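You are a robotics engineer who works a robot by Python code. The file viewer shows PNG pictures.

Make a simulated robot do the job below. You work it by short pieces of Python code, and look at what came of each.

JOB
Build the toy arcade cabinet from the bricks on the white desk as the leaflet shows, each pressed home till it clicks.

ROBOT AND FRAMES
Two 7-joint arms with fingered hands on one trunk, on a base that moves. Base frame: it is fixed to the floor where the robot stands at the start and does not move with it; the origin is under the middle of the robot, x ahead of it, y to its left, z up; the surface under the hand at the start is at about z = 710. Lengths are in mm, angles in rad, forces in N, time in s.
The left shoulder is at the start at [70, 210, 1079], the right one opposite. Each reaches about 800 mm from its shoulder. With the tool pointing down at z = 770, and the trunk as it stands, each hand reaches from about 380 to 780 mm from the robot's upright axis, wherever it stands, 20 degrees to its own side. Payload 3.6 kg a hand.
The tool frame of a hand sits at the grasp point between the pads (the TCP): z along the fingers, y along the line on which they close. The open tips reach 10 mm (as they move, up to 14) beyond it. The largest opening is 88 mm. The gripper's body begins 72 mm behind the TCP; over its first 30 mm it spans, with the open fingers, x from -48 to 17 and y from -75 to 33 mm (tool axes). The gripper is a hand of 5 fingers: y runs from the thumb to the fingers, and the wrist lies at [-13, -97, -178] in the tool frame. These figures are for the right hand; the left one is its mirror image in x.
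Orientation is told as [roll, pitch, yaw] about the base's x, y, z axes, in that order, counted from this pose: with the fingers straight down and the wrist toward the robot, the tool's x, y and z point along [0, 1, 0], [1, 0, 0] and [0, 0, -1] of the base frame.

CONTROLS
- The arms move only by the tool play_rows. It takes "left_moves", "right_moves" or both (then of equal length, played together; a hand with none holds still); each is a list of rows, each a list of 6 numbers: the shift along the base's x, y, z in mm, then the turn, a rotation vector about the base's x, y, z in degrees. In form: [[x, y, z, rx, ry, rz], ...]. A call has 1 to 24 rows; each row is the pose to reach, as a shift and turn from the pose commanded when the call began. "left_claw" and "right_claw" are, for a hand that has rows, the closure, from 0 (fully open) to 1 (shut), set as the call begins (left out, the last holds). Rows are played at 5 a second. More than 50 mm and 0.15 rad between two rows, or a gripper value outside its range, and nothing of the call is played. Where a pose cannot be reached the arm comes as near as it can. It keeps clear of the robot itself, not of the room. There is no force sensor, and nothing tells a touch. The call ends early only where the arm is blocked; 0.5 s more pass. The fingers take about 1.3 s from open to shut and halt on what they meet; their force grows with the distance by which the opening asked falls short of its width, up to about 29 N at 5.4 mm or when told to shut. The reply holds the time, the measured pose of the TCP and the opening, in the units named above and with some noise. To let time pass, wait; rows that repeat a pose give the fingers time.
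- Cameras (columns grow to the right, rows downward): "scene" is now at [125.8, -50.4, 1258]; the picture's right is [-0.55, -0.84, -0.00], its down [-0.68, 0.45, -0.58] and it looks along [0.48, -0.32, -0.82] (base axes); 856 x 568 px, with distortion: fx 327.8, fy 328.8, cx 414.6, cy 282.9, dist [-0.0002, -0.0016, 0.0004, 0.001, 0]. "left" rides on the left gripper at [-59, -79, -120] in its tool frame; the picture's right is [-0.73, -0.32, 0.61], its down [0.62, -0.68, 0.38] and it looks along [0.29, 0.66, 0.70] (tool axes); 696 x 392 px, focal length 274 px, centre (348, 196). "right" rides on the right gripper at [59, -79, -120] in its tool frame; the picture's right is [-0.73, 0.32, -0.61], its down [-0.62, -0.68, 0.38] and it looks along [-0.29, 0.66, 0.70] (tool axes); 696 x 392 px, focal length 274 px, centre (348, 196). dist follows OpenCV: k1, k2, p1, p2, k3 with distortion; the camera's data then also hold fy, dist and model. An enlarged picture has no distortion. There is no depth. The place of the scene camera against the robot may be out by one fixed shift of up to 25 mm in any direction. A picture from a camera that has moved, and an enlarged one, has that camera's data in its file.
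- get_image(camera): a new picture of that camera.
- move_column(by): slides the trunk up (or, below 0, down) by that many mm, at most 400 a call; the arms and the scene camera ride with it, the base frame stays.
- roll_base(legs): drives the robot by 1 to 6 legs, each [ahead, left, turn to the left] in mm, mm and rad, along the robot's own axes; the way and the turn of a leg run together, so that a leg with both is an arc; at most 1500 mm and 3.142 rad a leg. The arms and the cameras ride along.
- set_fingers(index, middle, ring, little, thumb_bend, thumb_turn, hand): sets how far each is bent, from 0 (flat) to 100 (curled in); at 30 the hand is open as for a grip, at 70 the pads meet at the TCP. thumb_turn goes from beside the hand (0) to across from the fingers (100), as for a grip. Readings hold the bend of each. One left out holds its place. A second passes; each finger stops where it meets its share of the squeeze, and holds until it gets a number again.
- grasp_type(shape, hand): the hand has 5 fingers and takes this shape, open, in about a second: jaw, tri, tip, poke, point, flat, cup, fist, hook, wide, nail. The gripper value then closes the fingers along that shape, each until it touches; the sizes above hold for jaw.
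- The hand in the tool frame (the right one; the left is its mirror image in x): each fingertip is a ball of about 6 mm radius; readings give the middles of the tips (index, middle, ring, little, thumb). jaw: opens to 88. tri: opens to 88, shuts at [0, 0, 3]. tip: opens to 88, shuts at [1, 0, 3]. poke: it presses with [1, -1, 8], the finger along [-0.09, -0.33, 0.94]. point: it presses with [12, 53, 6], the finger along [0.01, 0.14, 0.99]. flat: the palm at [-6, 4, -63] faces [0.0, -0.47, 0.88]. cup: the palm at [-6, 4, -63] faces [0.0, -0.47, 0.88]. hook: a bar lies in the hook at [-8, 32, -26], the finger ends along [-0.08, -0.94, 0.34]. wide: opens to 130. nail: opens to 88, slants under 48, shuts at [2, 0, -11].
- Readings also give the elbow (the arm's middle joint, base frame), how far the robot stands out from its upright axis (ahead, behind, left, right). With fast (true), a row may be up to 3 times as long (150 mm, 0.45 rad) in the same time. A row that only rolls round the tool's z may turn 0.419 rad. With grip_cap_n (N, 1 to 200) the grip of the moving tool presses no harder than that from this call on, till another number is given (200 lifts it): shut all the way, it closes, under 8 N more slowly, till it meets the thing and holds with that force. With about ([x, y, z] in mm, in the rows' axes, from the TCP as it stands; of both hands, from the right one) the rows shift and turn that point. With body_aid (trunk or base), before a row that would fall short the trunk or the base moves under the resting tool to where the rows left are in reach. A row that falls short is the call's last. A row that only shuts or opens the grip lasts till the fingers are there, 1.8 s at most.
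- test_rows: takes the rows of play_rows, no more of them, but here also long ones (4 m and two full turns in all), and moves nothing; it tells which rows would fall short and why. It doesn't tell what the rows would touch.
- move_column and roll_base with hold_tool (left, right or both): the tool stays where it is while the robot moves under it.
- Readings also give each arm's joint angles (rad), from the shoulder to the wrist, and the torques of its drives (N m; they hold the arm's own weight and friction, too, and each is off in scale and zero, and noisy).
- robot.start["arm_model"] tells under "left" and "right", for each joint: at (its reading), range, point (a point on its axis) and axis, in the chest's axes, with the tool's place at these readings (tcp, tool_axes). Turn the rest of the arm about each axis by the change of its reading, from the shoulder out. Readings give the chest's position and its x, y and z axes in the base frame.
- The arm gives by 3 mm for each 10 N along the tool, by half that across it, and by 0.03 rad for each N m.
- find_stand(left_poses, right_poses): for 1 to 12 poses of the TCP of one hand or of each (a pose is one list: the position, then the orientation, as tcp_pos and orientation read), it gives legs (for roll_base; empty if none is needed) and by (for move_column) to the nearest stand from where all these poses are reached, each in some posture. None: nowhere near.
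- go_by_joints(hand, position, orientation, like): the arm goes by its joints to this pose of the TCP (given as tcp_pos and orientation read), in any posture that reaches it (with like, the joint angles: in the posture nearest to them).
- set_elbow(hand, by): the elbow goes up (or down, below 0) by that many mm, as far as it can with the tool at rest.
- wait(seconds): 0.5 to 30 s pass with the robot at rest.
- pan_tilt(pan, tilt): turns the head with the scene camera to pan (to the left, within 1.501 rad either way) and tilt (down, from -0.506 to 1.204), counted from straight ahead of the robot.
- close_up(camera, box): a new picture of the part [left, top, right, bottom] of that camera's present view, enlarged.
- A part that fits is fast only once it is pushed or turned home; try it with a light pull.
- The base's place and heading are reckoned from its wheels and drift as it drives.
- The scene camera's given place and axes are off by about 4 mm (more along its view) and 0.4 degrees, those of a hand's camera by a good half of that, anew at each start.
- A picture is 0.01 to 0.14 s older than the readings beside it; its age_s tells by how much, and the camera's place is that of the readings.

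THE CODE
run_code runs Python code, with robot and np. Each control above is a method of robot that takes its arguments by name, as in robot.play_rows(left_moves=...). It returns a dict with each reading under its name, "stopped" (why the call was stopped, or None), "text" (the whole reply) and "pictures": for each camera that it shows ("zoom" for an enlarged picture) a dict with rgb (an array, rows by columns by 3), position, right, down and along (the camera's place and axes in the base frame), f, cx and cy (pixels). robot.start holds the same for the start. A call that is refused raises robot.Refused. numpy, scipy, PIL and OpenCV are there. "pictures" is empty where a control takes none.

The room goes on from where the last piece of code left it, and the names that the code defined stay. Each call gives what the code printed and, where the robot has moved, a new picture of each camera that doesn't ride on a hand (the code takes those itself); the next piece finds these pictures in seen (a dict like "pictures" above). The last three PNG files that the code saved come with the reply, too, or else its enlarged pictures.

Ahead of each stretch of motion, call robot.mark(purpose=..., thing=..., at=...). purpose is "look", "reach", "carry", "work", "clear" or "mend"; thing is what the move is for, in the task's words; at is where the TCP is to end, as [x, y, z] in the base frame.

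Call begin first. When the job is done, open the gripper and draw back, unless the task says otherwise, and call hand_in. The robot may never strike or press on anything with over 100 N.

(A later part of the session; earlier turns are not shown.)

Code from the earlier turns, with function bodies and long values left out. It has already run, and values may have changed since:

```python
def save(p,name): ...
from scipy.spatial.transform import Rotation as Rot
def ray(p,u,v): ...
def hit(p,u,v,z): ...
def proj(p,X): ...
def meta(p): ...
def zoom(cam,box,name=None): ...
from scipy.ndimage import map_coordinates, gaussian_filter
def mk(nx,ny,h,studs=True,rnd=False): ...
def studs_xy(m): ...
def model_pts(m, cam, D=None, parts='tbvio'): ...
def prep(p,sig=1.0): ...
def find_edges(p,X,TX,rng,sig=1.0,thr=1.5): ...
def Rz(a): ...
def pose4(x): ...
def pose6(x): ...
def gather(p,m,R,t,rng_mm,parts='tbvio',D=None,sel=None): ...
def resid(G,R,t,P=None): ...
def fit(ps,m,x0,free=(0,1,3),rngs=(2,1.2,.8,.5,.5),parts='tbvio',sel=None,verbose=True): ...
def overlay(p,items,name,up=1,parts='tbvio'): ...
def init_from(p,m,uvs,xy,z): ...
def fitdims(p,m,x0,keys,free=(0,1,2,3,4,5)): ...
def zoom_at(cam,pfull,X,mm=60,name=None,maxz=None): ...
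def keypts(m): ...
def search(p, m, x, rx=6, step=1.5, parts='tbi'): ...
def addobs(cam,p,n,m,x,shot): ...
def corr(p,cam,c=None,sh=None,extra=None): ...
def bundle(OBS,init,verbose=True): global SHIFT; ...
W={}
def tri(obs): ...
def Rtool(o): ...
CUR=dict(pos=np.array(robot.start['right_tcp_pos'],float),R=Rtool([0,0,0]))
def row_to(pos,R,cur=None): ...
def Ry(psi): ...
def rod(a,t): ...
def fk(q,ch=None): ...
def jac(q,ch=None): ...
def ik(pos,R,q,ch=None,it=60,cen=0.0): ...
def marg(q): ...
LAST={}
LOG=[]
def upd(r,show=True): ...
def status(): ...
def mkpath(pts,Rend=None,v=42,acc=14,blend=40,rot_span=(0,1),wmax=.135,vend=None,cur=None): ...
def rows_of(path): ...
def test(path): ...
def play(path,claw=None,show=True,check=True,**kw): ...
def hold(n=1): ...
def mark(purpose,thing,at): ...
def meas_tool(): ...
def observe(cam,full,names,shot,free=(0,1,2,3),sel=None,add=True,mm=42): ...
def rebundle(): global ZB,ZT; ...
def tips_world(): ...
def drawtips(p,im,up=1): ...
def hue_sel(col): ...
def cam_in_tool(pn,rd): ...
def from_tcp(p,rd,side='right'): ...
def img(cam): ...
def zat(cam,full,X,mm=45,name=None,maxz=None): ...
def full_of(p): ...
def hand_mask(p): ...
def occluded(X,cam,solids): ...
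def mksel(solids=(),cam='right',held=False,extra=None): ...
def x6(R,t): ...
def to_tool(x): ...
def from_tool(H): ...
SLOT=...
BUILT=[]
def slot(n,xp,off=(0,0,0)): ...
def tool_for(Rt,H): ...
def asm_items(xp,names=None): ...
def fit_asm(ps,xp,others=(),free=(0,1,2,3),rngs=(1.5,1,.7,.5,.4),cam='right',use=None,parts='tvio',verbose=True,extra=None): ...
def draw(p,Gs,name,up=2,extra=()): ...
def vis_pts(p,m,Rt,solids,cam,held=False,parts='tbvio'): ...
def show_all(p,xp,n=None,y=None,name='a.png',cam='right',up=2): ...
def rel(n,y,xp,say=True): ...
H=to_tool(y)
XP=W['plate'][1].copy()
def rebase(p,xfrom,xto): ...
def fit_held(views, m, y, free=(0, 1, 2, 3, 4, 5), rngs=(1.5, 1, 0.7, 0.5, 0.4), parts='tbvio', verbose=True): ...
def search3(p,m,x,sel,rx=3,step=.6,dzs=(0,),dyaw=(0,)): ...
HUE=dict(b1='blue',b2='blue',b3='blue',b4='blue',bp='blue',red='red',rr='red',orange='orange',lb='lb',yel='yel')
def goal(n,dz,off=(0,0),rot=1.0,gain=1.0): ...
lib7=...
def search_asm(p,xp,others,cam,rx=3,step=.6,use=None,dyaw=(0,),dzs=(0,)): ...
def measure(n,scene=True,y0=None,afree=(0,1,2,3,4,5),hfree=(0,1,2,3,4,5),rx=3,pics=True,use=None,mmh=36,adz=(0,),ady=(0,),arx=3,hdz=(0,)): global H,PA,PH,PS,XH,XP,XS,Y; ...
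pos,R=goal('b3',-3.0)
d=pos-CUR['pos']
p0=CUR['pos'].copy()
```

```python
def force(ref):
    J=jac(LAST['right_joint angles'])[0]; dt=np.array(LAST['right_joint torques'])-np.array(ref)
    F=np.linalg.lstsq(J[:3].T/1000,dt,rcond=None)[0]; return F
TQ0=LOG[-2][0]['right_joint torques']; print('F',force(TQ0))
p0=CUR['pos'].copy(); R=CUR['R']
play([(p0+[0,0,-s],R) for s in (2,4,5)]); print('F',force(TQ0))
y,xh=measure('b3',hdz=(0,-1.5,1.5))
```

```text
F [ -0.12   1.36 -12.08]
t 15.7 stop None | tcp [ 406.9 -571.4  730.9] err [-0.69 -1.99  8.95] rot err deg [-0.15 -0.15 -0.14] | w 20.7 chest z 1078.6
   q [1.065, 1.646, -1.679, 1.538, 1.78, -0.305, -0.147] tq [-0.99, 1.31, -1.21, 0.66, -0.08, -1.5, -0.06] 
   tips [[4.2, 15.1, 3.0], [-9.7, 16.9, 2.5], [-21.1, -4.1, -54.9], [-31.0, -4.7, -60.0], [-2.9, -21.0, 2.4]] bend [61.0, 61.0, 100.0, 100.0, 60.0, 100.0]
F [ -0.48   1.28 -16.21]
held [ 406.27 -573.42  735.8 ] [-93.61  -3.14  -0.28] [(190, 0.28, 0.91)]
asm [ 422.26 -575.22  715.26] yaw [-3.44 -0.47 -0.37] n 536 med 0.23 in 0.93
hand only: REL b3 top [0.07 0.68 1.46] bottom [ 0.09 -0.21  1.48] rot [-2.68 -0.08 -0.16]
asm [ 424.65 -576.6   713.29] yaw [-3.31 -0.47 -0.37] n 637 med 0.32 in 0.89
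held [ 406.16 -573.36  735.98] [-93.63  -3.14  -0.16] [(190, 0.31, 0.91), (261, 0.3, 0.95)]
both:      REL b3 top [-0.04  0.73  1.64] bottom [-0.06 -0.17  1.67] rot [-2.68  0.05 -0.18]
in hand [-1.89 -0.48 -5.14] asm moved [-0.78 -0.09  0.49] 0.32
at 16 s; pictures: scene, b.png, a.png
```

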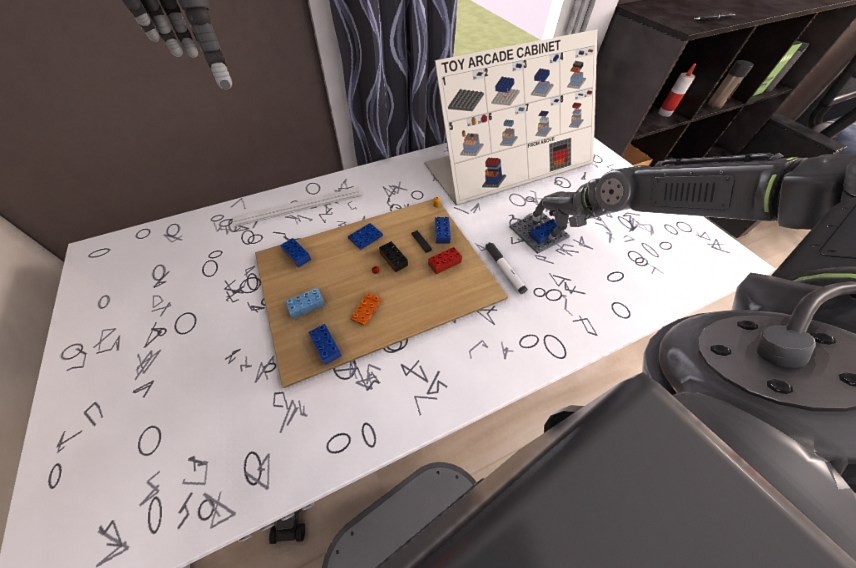

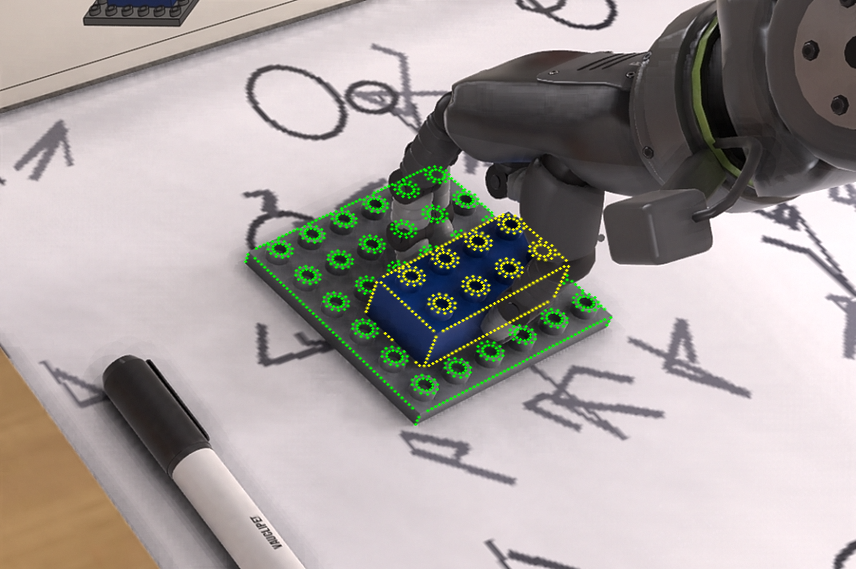

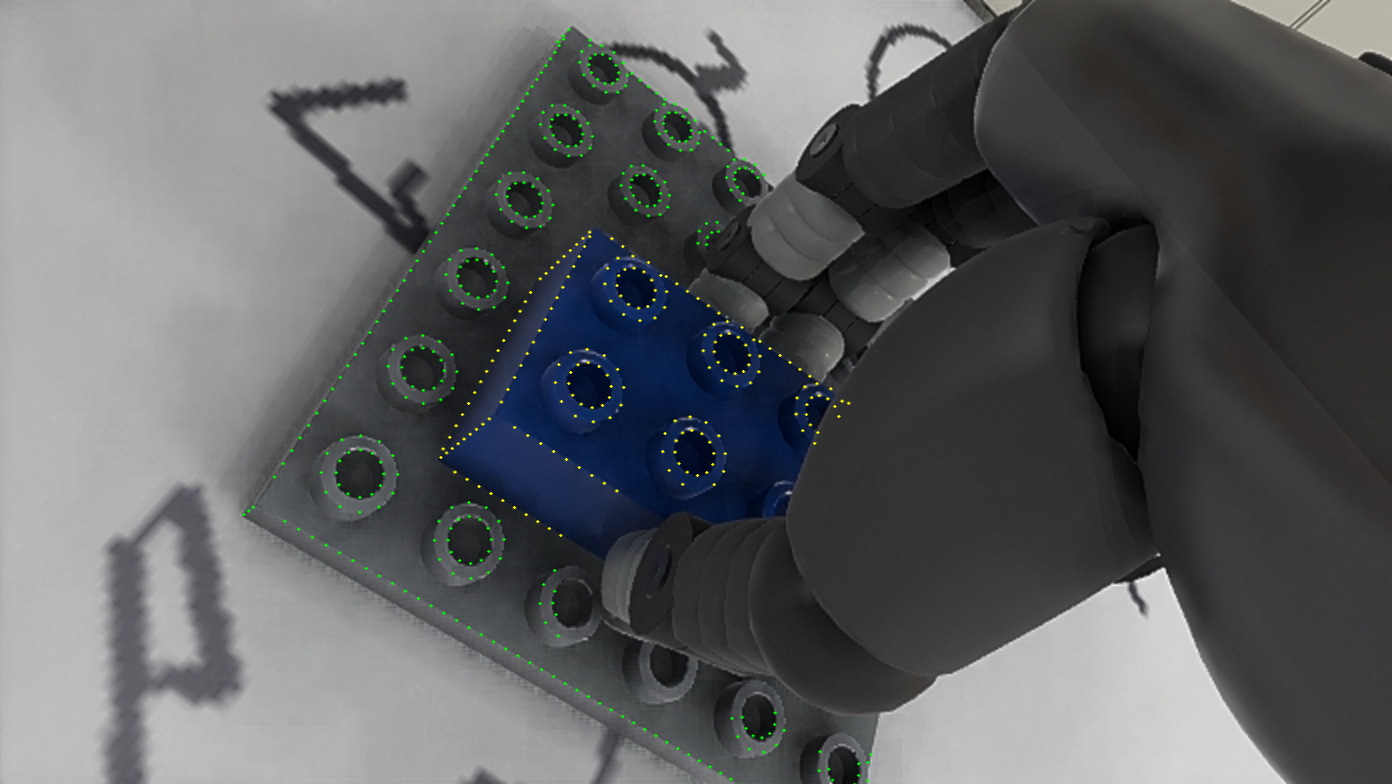

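```python
p0=CUR['pos'].copy(); R=CUR['R']
play([(p0+[0,0,-s],R) for s in (2,4,5)]); print('F',force(TQ0))
y,xh=measure('b3',hdz=(0,-1.5,1.5))
```

```text
t 16.7 stop None | tcp [ 407.1 -571.4  730.6] err [-0.49 -1.99 13.65] rot err deg [-0.25 -0.02 -0.31] | w 21.2 chest z 1077.3
   q [1.063, 1.639, -1.679, 1.529, 1.785, -0.305, -0.15] tq [-4.6, -0.56, -4.46, 1.1, -0.14, -2.36, -0.12] 
   tips [[4.2, 15.1, 3.0], [-9.8, 17.0, 2.0], [-21.1, -4.1, -54.9], [-31.0, -4.7, -60.0], [-2.9, -21.0, 2.4]] bend [61.0, 61.0, 100.0, 100.0, 60.0, 100.0]
F [ -0.43   1.54 -25.95]
held [ 406.25 -573.46  735.78] [-93.76  -3.06  -0.29] [(189, 0.32, 0.91)]
asm [ 422.24 -575.26  715.25] yaw [-3.57 -0.47 -0.33] n 535 med 0.24 in 0.93
hand only: REL b3 top [0.05 0.64 1.44] bottom [ 0.09 -0.22  1.46] rot [-2.58 -0.12 -0.18]
asm [ 424.34 -576.27  713.61] yaw [-3.33 -0.47 -0.33] n 633 med 0.32 in 0.89
held [ 406.17 -573.41  735.92] [-93.75  -3.03  -0.15] [(189, 0.34, 0.89), (259, 0.31, 0.96)]
both:      REL b3 top [-0.02  0.68  1.58] bottom [-0.03 -0.18  1.6 ] rot [-2.56  0.02 -0.17]
in hand [-1.97 -0.66 -5.37] asm moved [-0.8  -0.13  0.48] 0.19
at 17 s; pictures: scene, b.png, a.png
```

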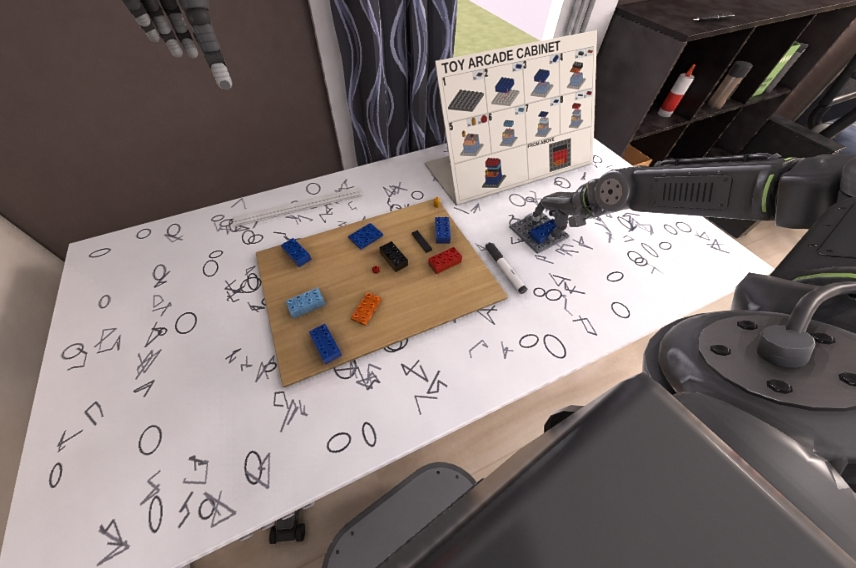

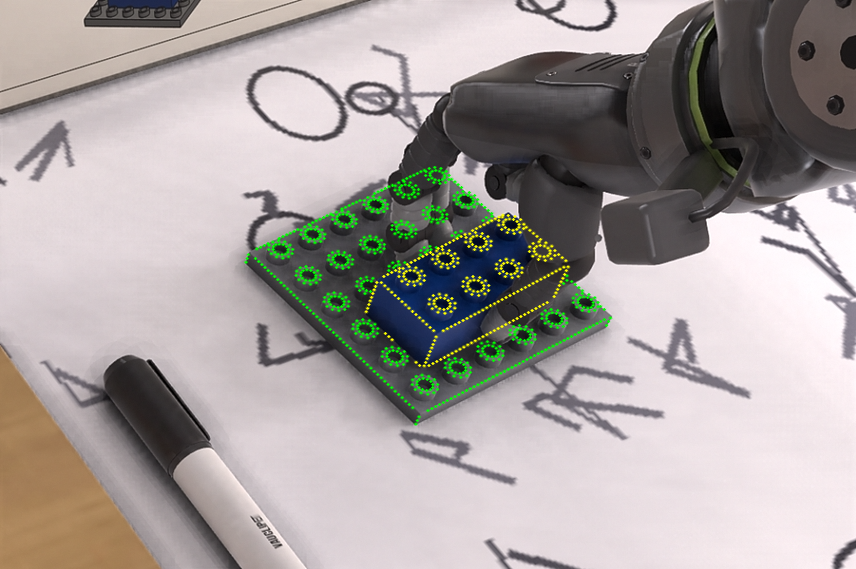

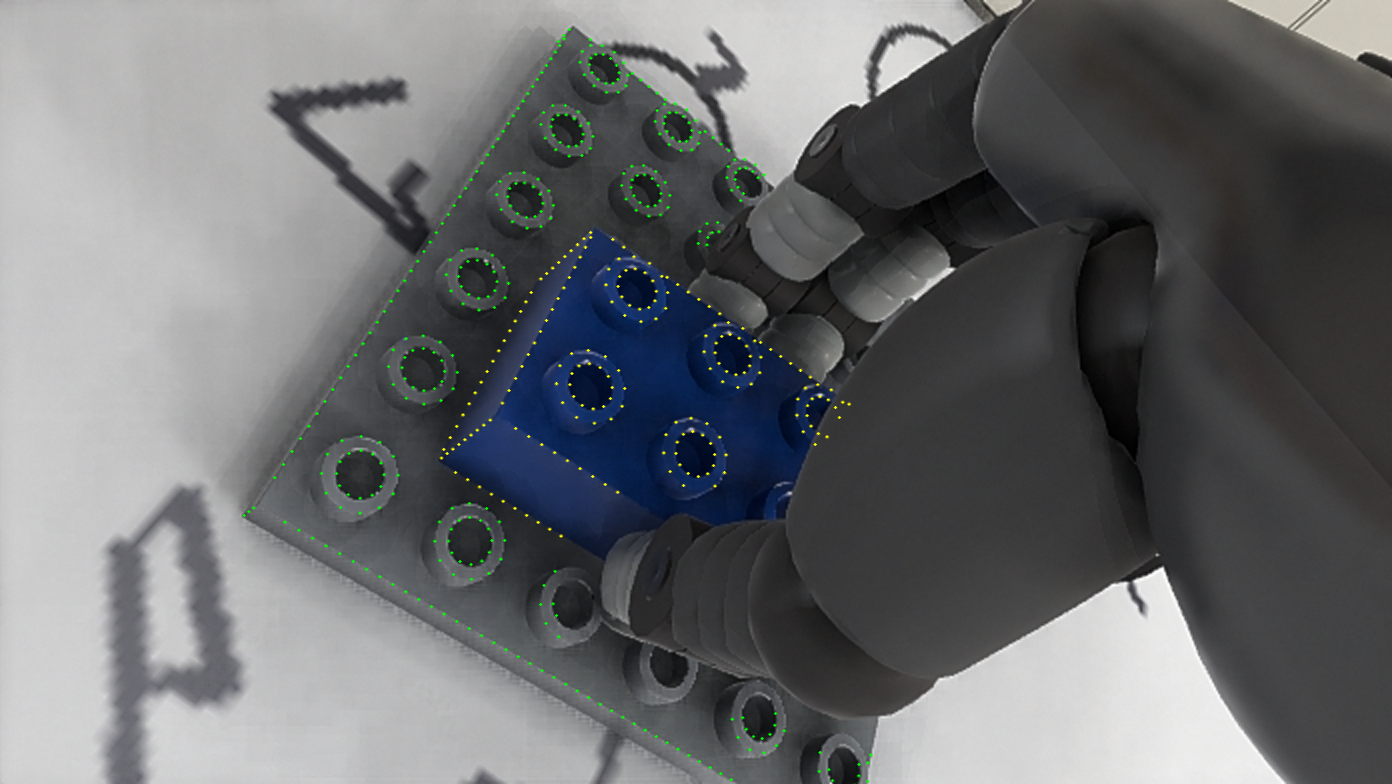

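```python
Sc=img('scene'); Rc=img('right'); T=tips_world(); print(T, XH[:3])
u,v=proj(Sc,Y[:3]-[0,0,5])[0]; p=zoom('scene',[u-27,v-18,u+27,v+18],'a.png')
p=zat('right',Rc,T[4],22,'b.png',maxz=8)
p=zat('right',Rc,(T[0]+T[1])/2,22,'c.png',maxz=8)
J=jac(LAST['right_joint angles'])[0].copy(); J[:3]/=1000; print(np.linalg.lstsq(J.T,np.array(LAST['right_joint torques'])-TQ0,rcond=None)[0])
```

```text
[[ 422.58 -568.65  727.88]
 [ 423.08 -582.78  728.57]
 [ 400.16 -593.23  784.92]
 [ 398.51 -603.14  789.78]
 [ 385.95 -572.16  727.88]] [ 422.24 -575.26  715.25]
[  0.58  -2.93 -26.08   1.64   0.25   1.16]
at 17 s; pictures: a.png, b.png, c.png
```

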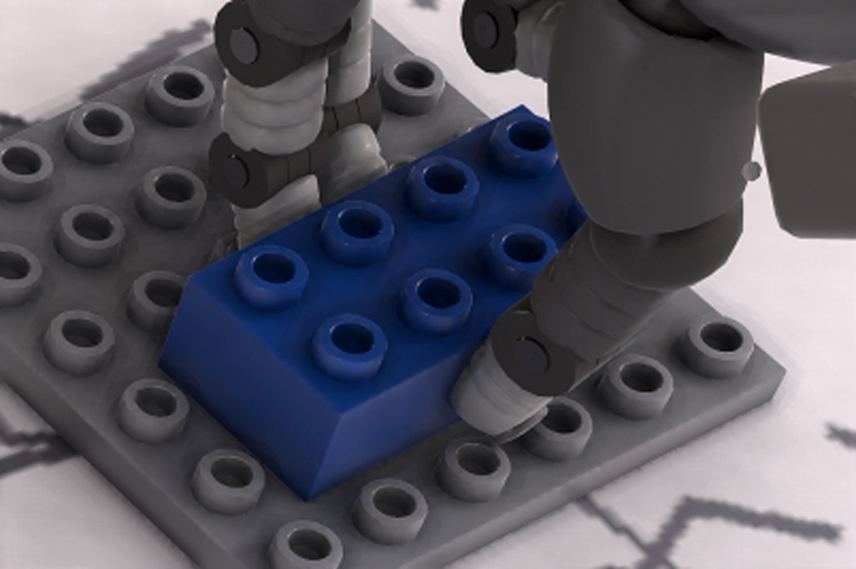

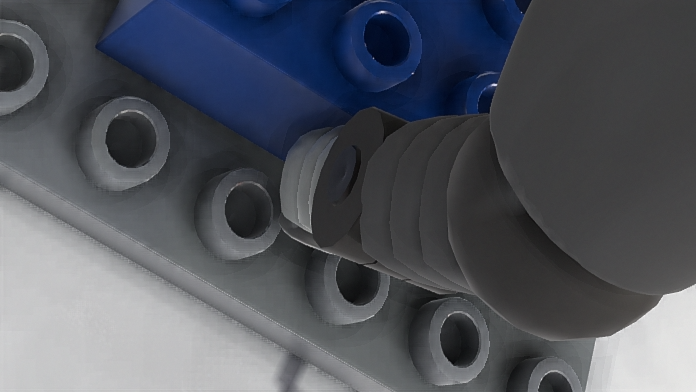

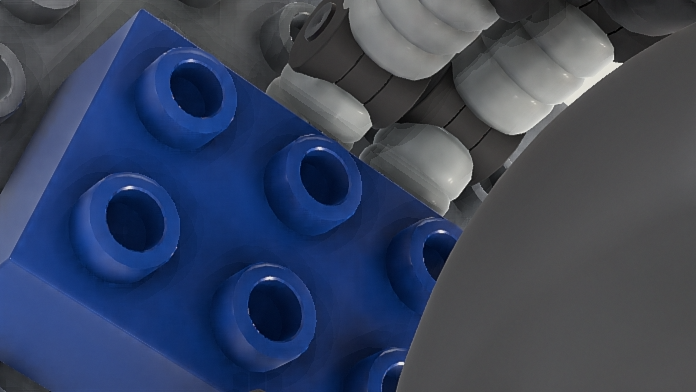

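```python
mark('mend','grip the first blue brick higher to press it home',[407.3,-570.5,735])
p0=CUR['pos'].copy(); R=CUR['R']
play([(np.array([407.4,-570.,z]),R) for z in (724,730.5)],show=False)
play([(np.array([407.3,-571.,z]),R) for z in (730.5,732,735.3)],claw=.54)
y,xh=measure('b3',y0=Y,pics=False)
play(hold(1),claw=1.0)
y,xh=measure('b3',y0=Y)
```

```text
t 18.6 stop None | tcp [ 406.5 -571.   736.8] err [-0.8  0.   1.5] rot err deg [ 0.05  0.18 -0.02] | w 40.0 chest z 1076.9
   q [1.065, 1.667, -1.66, 1.56, 1.765, -0.328, -0.133] tq [3.99, 5.36, 5.2, 0.38, -0.05, 0.65, 0.07] 
   tips [[6.1, 25.0, 2.8], [-8.2, 26.1, 2.3], [-20.7, -6.5, -50.3], [-30.9, -6.9, -55.2], [-0.5, -27.6, 1.8]] bend [52.0, 52.0, 98.0, 99.0, 53.0, 100.0]
held [ 405.17 -572.62  736.19] [-93.57  -3.06  -0.09] [(177, 0.33, 0.86)]
asm [ 421.14 -574.38  715.83] yaw [-3.38 -0.58 -0.39] n 514 med 0.26 in 0.92
hand only: REL b3 top [0.11 0.62 1.29] bottom [ 0.06 -0.22  1.31] rot [-2.49  0.15 -0.17]
asm [ 422.87 -577.19  712.74] yaw [-3.29 -0.58 -0.39] n 628 med 0.36 in 0.87
held [ 404.99 -572.51  736.62] [-93.52  -3.1   -0.29] [(182, 0.4, 0.84), (289, 0.29, 0.96)]
both:      REL b3 top [-0.07  0.72  1.72] bottom [-0.06 -0.13  1.74] rot [-2.52 -0.05 -0.13]
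in hand [-1.64 -1.36  0.12] asm moved [-1.9   0.75  1.05] 0.37
t 19.9 stop None | tcp [ 406.5 -571.   736.5] err [-0.8  0.   1.2] rot err deg [ 0.1   0.12 -0.02] | w 23.0 chest z 1076.9
   q [1.065, 1.665, -1.66, 1.56, 1.765, -0.326, -0.133] tq [4.11, 5.1, 5.28, 0.22, -0.02, 0.72, 0.07] 
   tips [[7.0, 18.0, 3.1], [-7.6, 17.1, 2.8], [-21.5, -6.1, -49.1], [-29.5, -7.2, -53.4], [-0.3, -20.4, 1.8]] bend [59.0, 60.0, 97.0, 98.0, 56.0, 100.0]
held [ 407.1  -573.22  736.19] [-95.8   -3.11  -0.23] [(188, 0.32, 0.9)]
asm [ 425.4  -576.43  714.29] yaw [-3.59 -0.68 -0.44] n 398 med 0.73 in 0.66
hand only: REL b3 top [-2.29  1.81  2.87] bottom [-2.3   0.99  2.89] rot [-2.44  0.01 -2.2 ]
asm [ 425.41 -579.86  712.07] yaw [-3.83 -0.68 -0.44] n 491 med 0.76 in 0.64
held [ 406.79 -573.07  736.61] [-95.84  -3.08  -0.02] [(185, 0.26, 0.83), (147, 0.66, 0.68)]
both:      REL b3 top [-2.6   1.93  3.3 ] bottom [-2.69  1.12  3.32] rot [-2.43  0.22 -2.24]
in hand [-2.03  0.48 -0.16] asm moved [ 2.36 -1.3  -0.48] 0.17
at 20 s; pictures: scene, b.png, a.png
```

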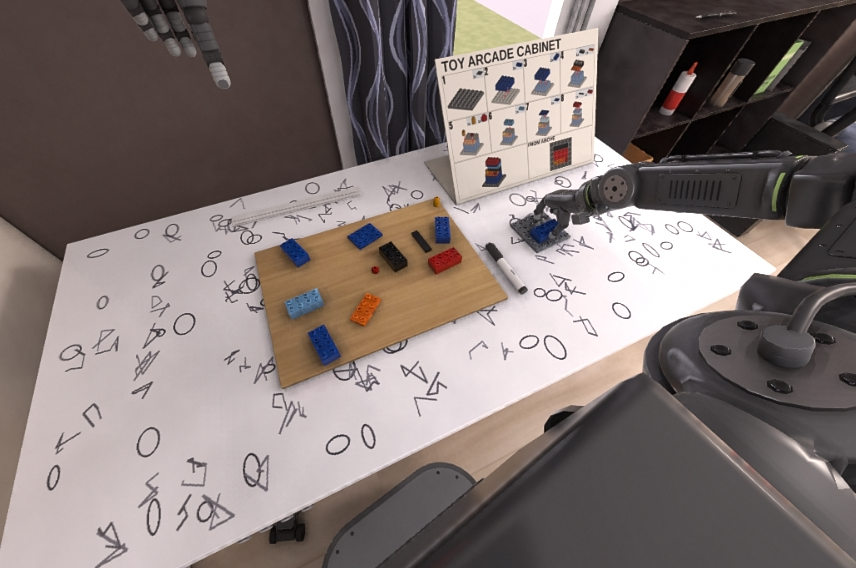

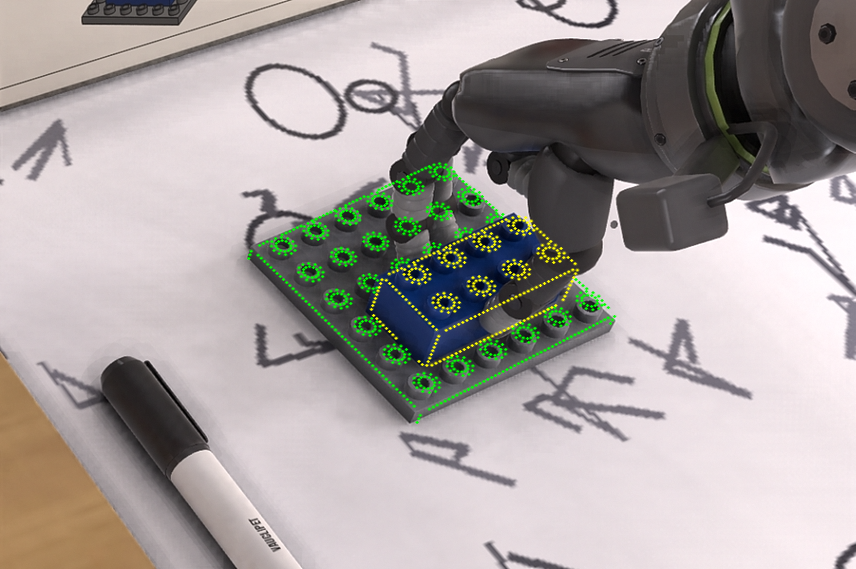

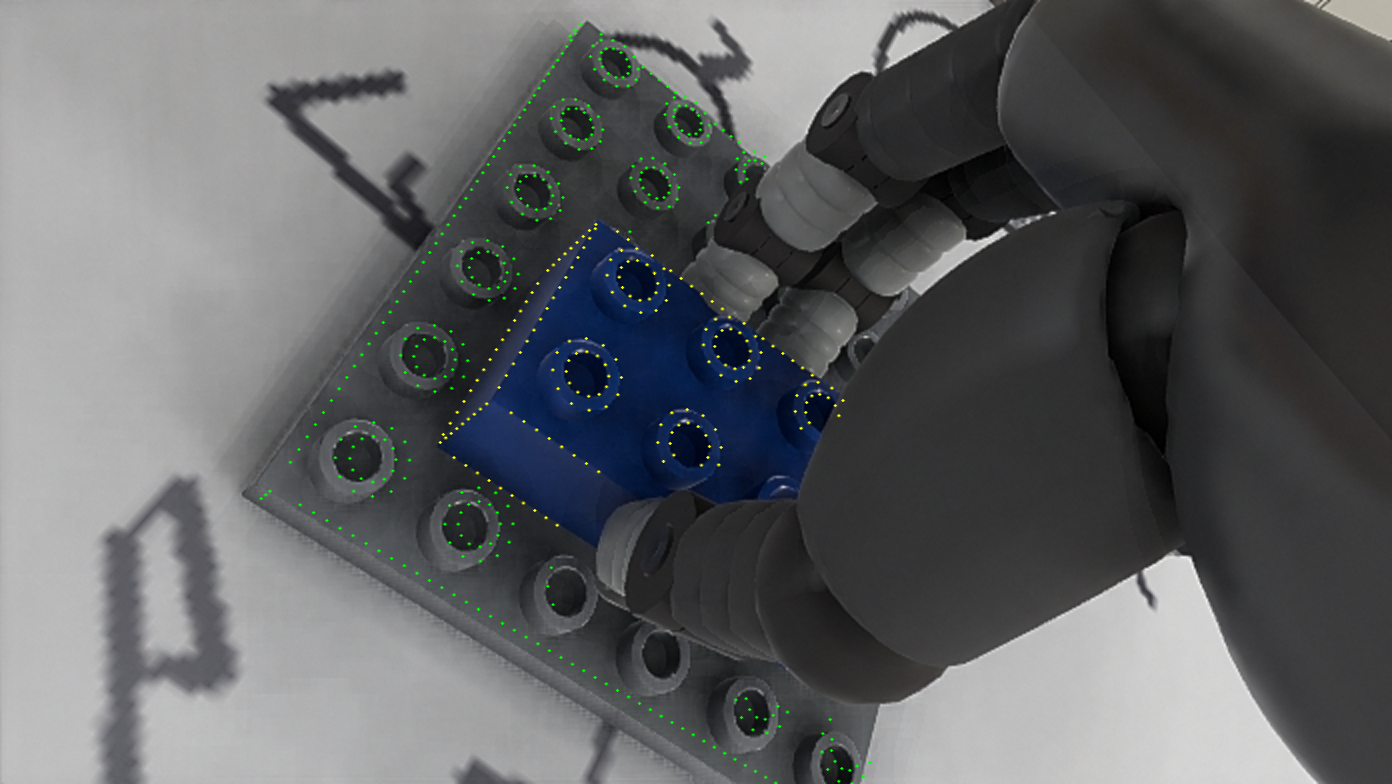

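```python
y,xh=measure('b3',y0=Y,ady=(-3,-2,-1),pics=False); XP[:2]=xh[:2]; XP[3]=xh[3]
TQ0=LAST['right_joint torques']
p0=CUR['pos'].copy(); R=CUR['R']
mark('work','press first blue brick home',p0+[0,0,-2])
play([(p0+[0,0,-s],R) for s in (3,7,11,14)]); print('F',force(TQ0))
y,xh=measure('b3',y0=Y,hdz=(0,-1.5),ady=(-1,0,1))
```

```text
held [ 407.1  -573.22  736.16] [-95.76  -3.09  -0.34] [(188, 0.3, 0.87)]
asm [ 422.95 -575.57  715.87] yaw [-5.62 -0.56 -0.37] n 536 med 0.25 in 0.91
hand only: REL b3 top [0.15 0.6  1.22] bottom [ 0.22 -0.24  1.24] rot [-2.52 -0.22 -0.13]
asm [ 424.89 -578.59  712.45] yaw [-5.63 -0.56 -0.37] n 620 med 0.33 in 0.89
held [ 406.86 -573.1   736.6 ] [-95.81  -3.06  -0.19] [(186, 0.39, 0.87), (262, 0.36, 0.91)]
both:      REL b3 top [-0.1   0.69  1.65] bottom [-0.08 -0.15  1.67] rot [-2.5  -0.06 -0.18]
in hand [-2.05  0.55 -0.15] asm moved [-0.09 -0.44  1.1 ] -1.87
t 21.4 stop None | tcp [ 408.4 -570.6  732.9] err [ 1.1  0.4 11.6] rot err deg [-0.11 -0.27 -0.14] | w 21.8 chest z 1077.3
   q [1.056, 1.648, -1.669, 1.539, 1.791, -0.305, -0.155] tq [-2.49, 1.62, -2.34, 0.88, -0.19, -1.6, -0.14] 
   tips [[6.8, 16.3, 2.8], [-5.8, 17.4, 2.3], [-20.6, -4.0, -54.3], [-30.3, -5.3, -59.2], [-1.2, -20.3, 1.5]] bend [61.0, 61.0, 100.0, 100.0, 60.0, 100.0]
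F [ -0.9    0.52 -19.52]
held [ 407.71 -572.76  735.8 ] [-92.2   -3.11  -0.35] [(176, 0.25, 0.93)]
asm [ 422.61 -573.94  714.41] yaw [-4.11  0.21 -0.33] n 406 med 0.73 in 0.67
hand only: REL b3 top [1.18 0.2  2.27] bottom [ 1.27 -0.91  2.31] rot [-3.31 -0.2   1.92]
asm [ 422.36 -572.88  715.65] yaw [-2.99  0.21 -0.33] n 521 med 0.65 in 0.73
held [ 407.87 -572.85  735.44] [-92.19  -2.98  -0.41] [(176, 0.31, 0.91), (245, 0.59, 0.73)]
both:      REL b3 top [1.34 0.11 1.91] bottom [ 1.44 -0.95  1.94] rot [-3.18 -0.25  1.93]
in hand [-2.22 -0.27 -2.61] asm moved [-0.34  1.63 -0.36] 1.51
at 21 s; pictures: scene, b.png, a.png
```

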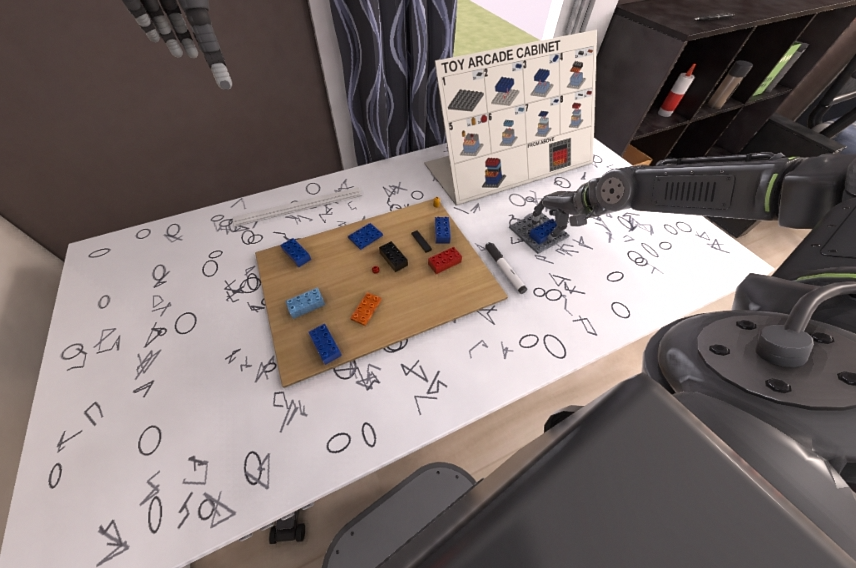

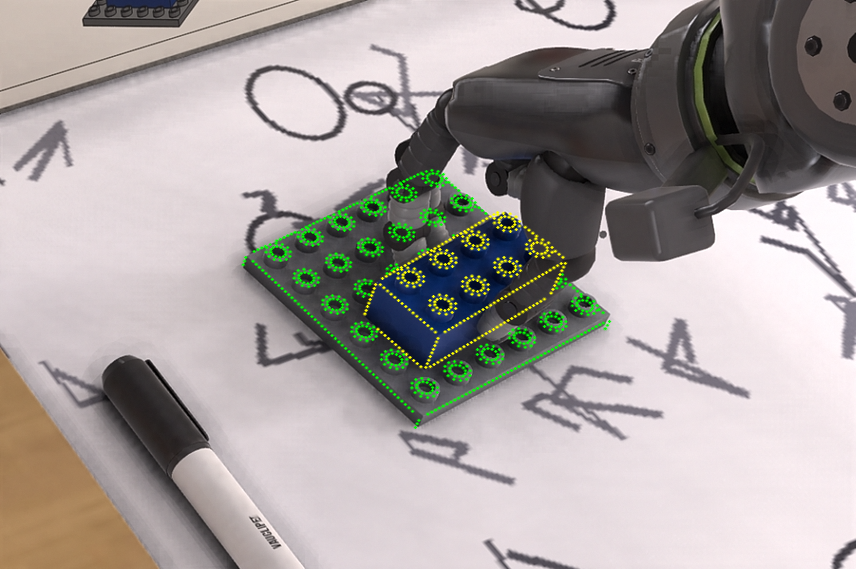

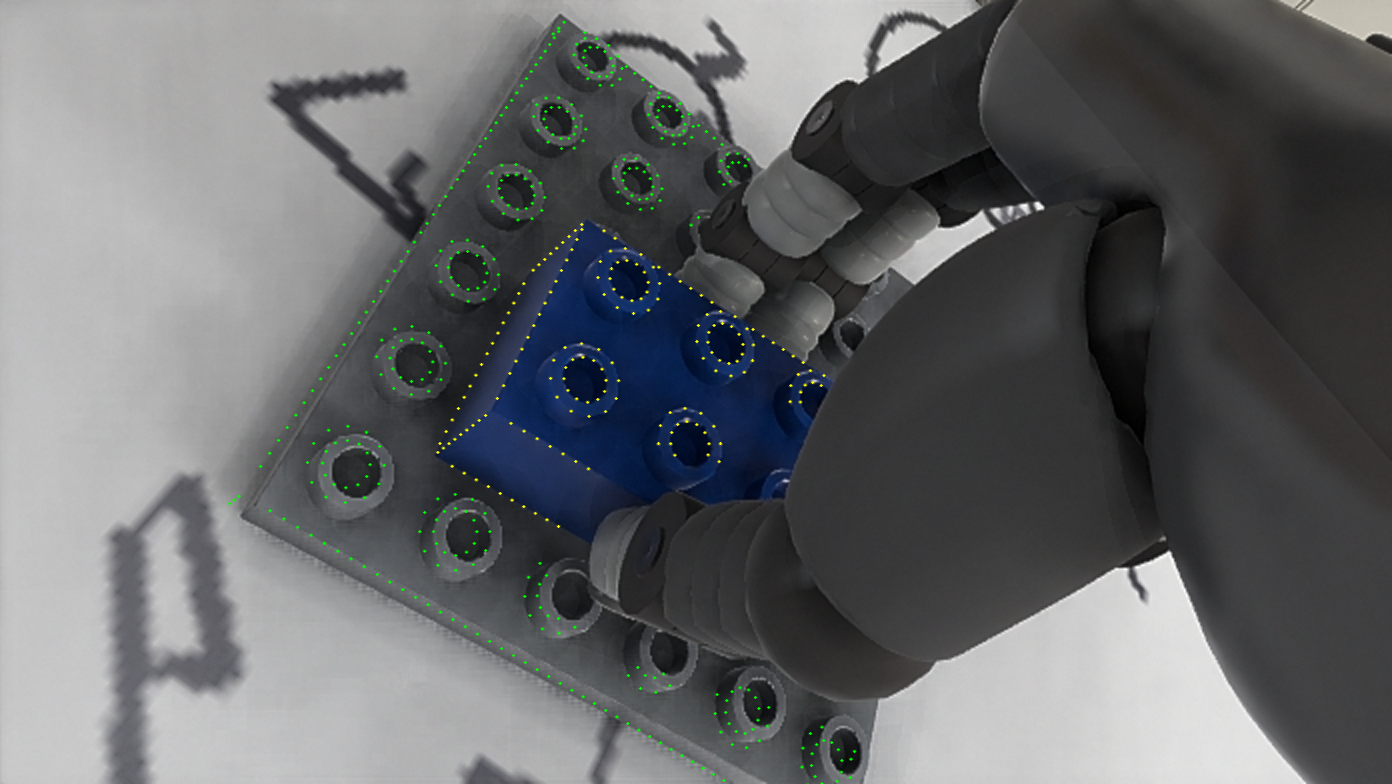

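```python
y,xh=measure('b3',y0=Y,ady=(2,3,4),pics=False,scene=False); XP[:2]=xh[:2]; XP[3]=xh[3]
Rs,ts=slot('b3',XP,(0,-16,0)); print(ts)
R=Ry(np.degrees(XP[3])); tp=np.array([ts[0],ts[1],755.5])
mark('work','press the right end of the first blue brick home',[ts[0],ts[1],748])
p0=CUR['pos'].copy()
play([(p0+[0,0,s],CUR['R']) for s in (6,11)],show=False)
p0=CUR['pos'].copy()
play([(p0+[0,0,1],CUR['R']),(p0+[0,0,9],CUR['R']),(np.array([p0[0],p0[1]-3,752]),R),(np.array([tp[0],tp[1]+5,757]),R)],claw=.54,show=False)
play([(tp+[0,0,.5],R)],claw=1.0)
TQ0=LAST['right_joint torques']
y,xh=measure('b3',y0=Y,ady=(-1,0,1))
```

```text
held [ 407.74 -572.77  735.76] [-92.19  -3.03  -0.32] [(173, 0.26, 0.92)]
asm [ 423.65 -574.12  715.41] yaw [-2.02 -0.5  -0.31] n 560 med 0.25 in 0.91
hand only: REL b3 top [0.17 0.62 1.25] bottom [ 0.21 -0.23  1.27] rot [-2.53 -0.11 -0.16]
in hand [-2.14 -0.41 -2.93] asm moved [0.7  1.45 0.64] 3.6
[ 407.09 -589.54  733.97]
t 24.5 stop None | tcp [ 407.  -589.3  755.8] err [-0.09  0.24 -0.2 ] rot err deg [-0.06 -0.06 -0.04] | w 17.6 chest z 1077.2
   q [1.096, 1.682, -1.627, 1.511, 1.904, -0.417, -0.351] tq [4.45, 4.65, 4.99, -0.13, 0.06, 0.57, 0.02] 
   tips [[8.8, 11.6, 4.3], [-7.5, 14.0, 3.5], [-21.0, -6.5, -46.6], [-30.0, -7.9, -50.8], [0.7, -18.3, 3.3]] bend [63.0, 63.0, 95.0, 96.0, 59.0, 100.0]
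held [ 406.36 -574.56  735.33] [-92.26  -2.99  -0.52] [(245, 0.3, 0.84)]
asm [ 422.08 -575.96  715.07] yaw [-2.18 -0.18 -0.12] n 775 med 0.23 in 0.92
hand only: REL b3 top [0.29 0.74 1.1 ] bottom [ 0.45 -0.2   1.13] rot [-2.79 -0.51 -0.08]
asm [ 422.71 -576.98  714.68] yaw [-2.09 -0.18 -0.12] n 681 med 0.22 in 0.94
held [ 406.16 -574.49  735.76] [-92.17  -2.97  -0.45] [(252, 0.38, 0.84), (294, 0.31, 0.91)]
both:      REL b3 top [0.09 0.8  1.53] bottom [ 0.24 -0.13  1.55] rot [-2.77 -0.44  0.01]
in hand [14.79 -1.39 20.03] asm moved [-1.57 -1.84  0.3 ] -0.15
at 25 s; pictures: scene, b.png, a.png
```

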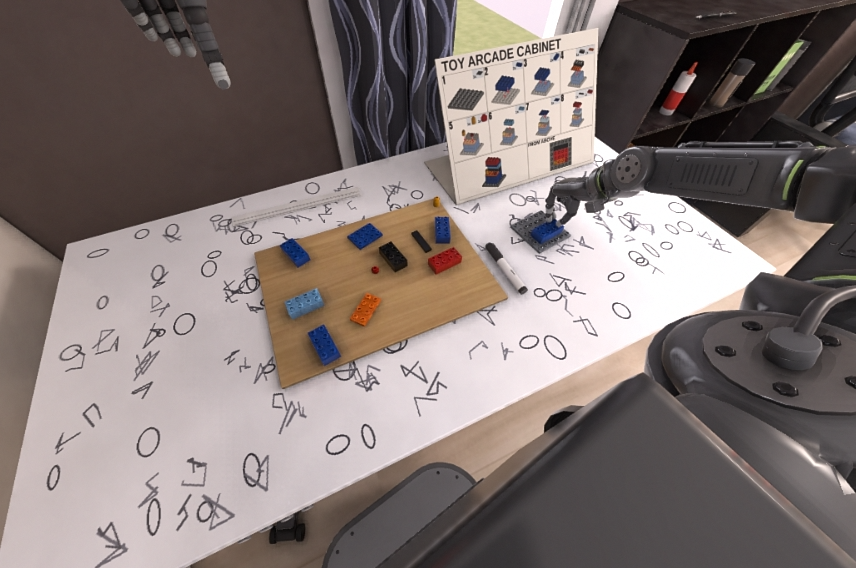

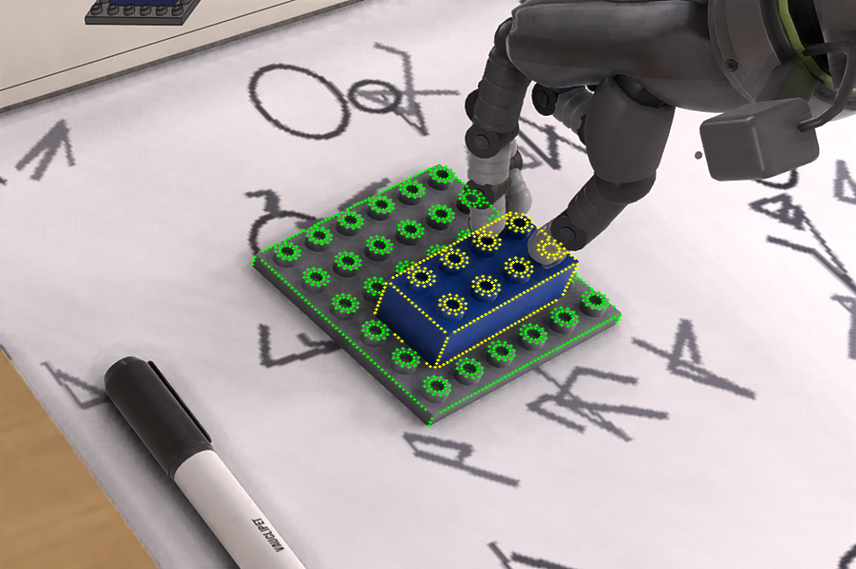

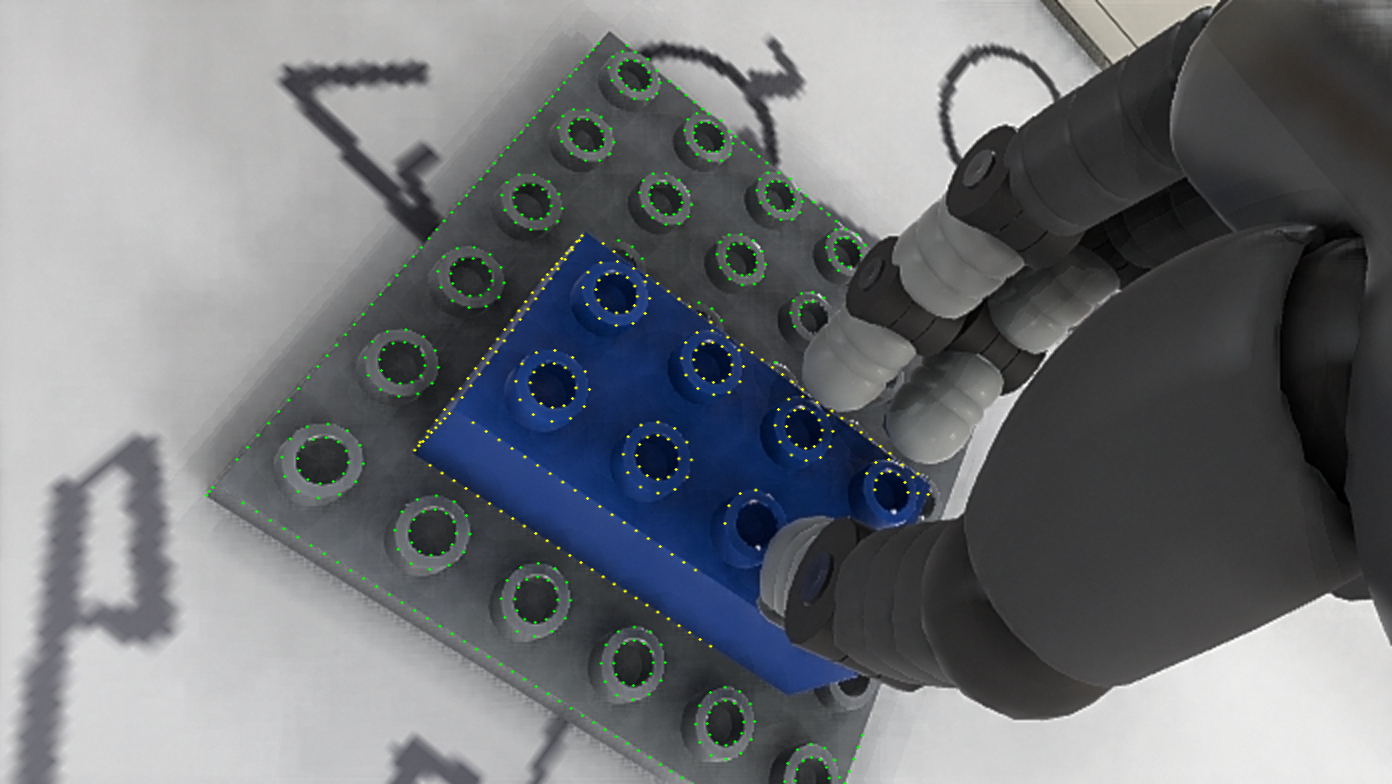

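```python
Rc=img('right'); p=zat('right',Rc,CUR['pos']-[0,0,8],35,'a.png')
r=robot.test_rows(right_moves=[[0,0,-5,0,0,0]]); print(r['text']); print(r.keys())
```

```text
every row is in reach
right fingertips at the last pose, as now bent (base frame): [[413.0, -582.0, 747.0], [415.0, -597.0, 747.0], [400.0, -610.0, 798.0], [399.0, -619.0, 803.0], [393.0, -589.0, 748.0]]
dict_keys(['stopped', 'text', 'every row is in reach', 'right fingertips at the last pose, as now bent (base frame)', 'pictures'])
at 25 s; pictures: scene, a.png
```

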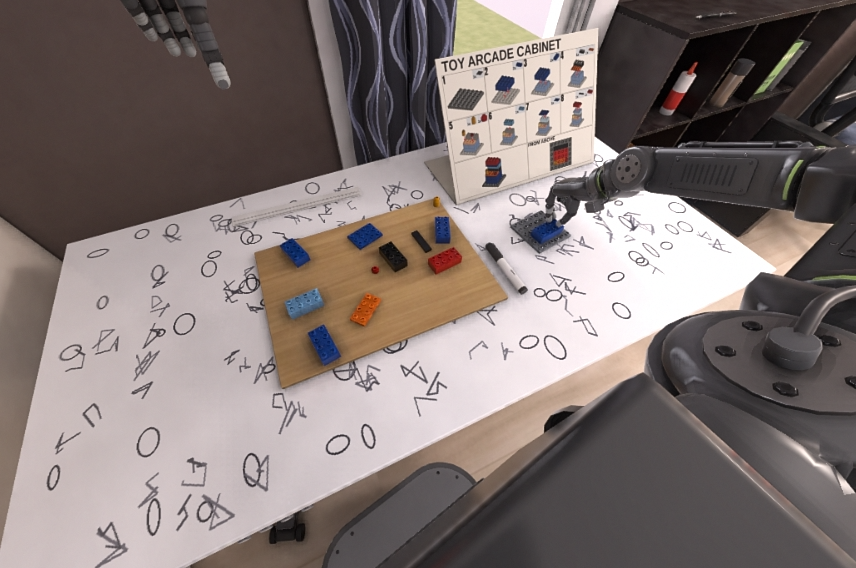

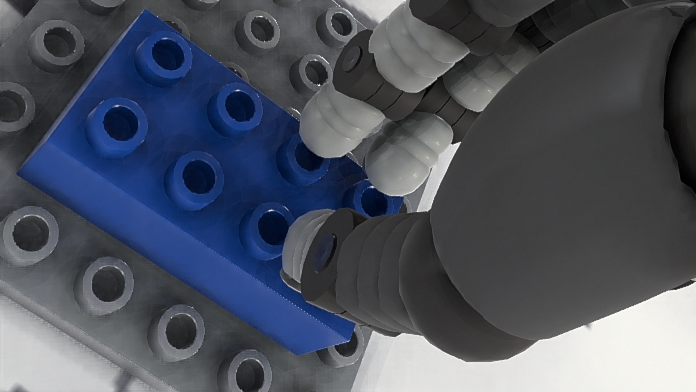

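```python
p0=CUR['pos'].copy(); R=CUR['R']
play([(np.array([p0[0]-.3,p0[1],z]),R) for z in (755,753,750,746,741,736)]); print('F',force(TQ0))
y,xh=measure('b3',y0=Y,ady=(-1,0,1),hdz=(0,-1.2))
```

```text
t 26.6 stop None | tcp [ 409.8 -589.3  747.8] err [ 3.01  0.24 11.8 ] rot err deg [ 0.02 -0.86 -0.38] | w 0.0 chest z 1077.7
   q [1.086, 1.656, -1.649, 1.477, 1.967, -0.377, -0.405] tq [-5.28, 1.66, -5.87, 1.53, -0.57, -3.82, -0.18] 
   tips [[6.4, -2.6, 1.6], [-7.8, -1.2, 1.9], [-20.9, -5.0, -54.0], [-30.5, -5.0, -59.1], [-0.2, 1.2, 1.0]] bend [72.0, 72.0, 100.0, 100.0, 76.0, 100.0]
F [ -8.11   3.65 -21.77]
held [ 406.7  -574.89  734.02] [-92.3   -0.27  -0.29] [(293, 0.42, 0.8)]
asm [ 422.39 -575.38  715.19] yaw [-2.2  -0.   -0.11] n 824 med 0.24 in 0.9
hand only: REL b3 top [ 0.34 -0.11 -0.34] bottom [ 0.41 -0.2  -0.34] rot [-0.26 -0.19 -0.1 ]
asm [ 422.58 -576.52  715.08] yaw [-2.08 -0.   -0.11] n 695 med 0.21 in 0.92
held [ 406.51 -574.83  734.37] [-92.17  -0.12  -0.4 ] [(296, 0.51, 0.79), (288, 0.33, 0.89)]
both:      REL b3 top [ 0.15 -0.06  0.01] bottom [ 0.25 -0.1   0.01] rot [-0.11 -0.29  0.03]
in hand [14.31 -4.09 13.38] asm moved [-1.26 -1.26  0.42] -0.17
at 27 s; pictures: scene, b.png, a.png
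```

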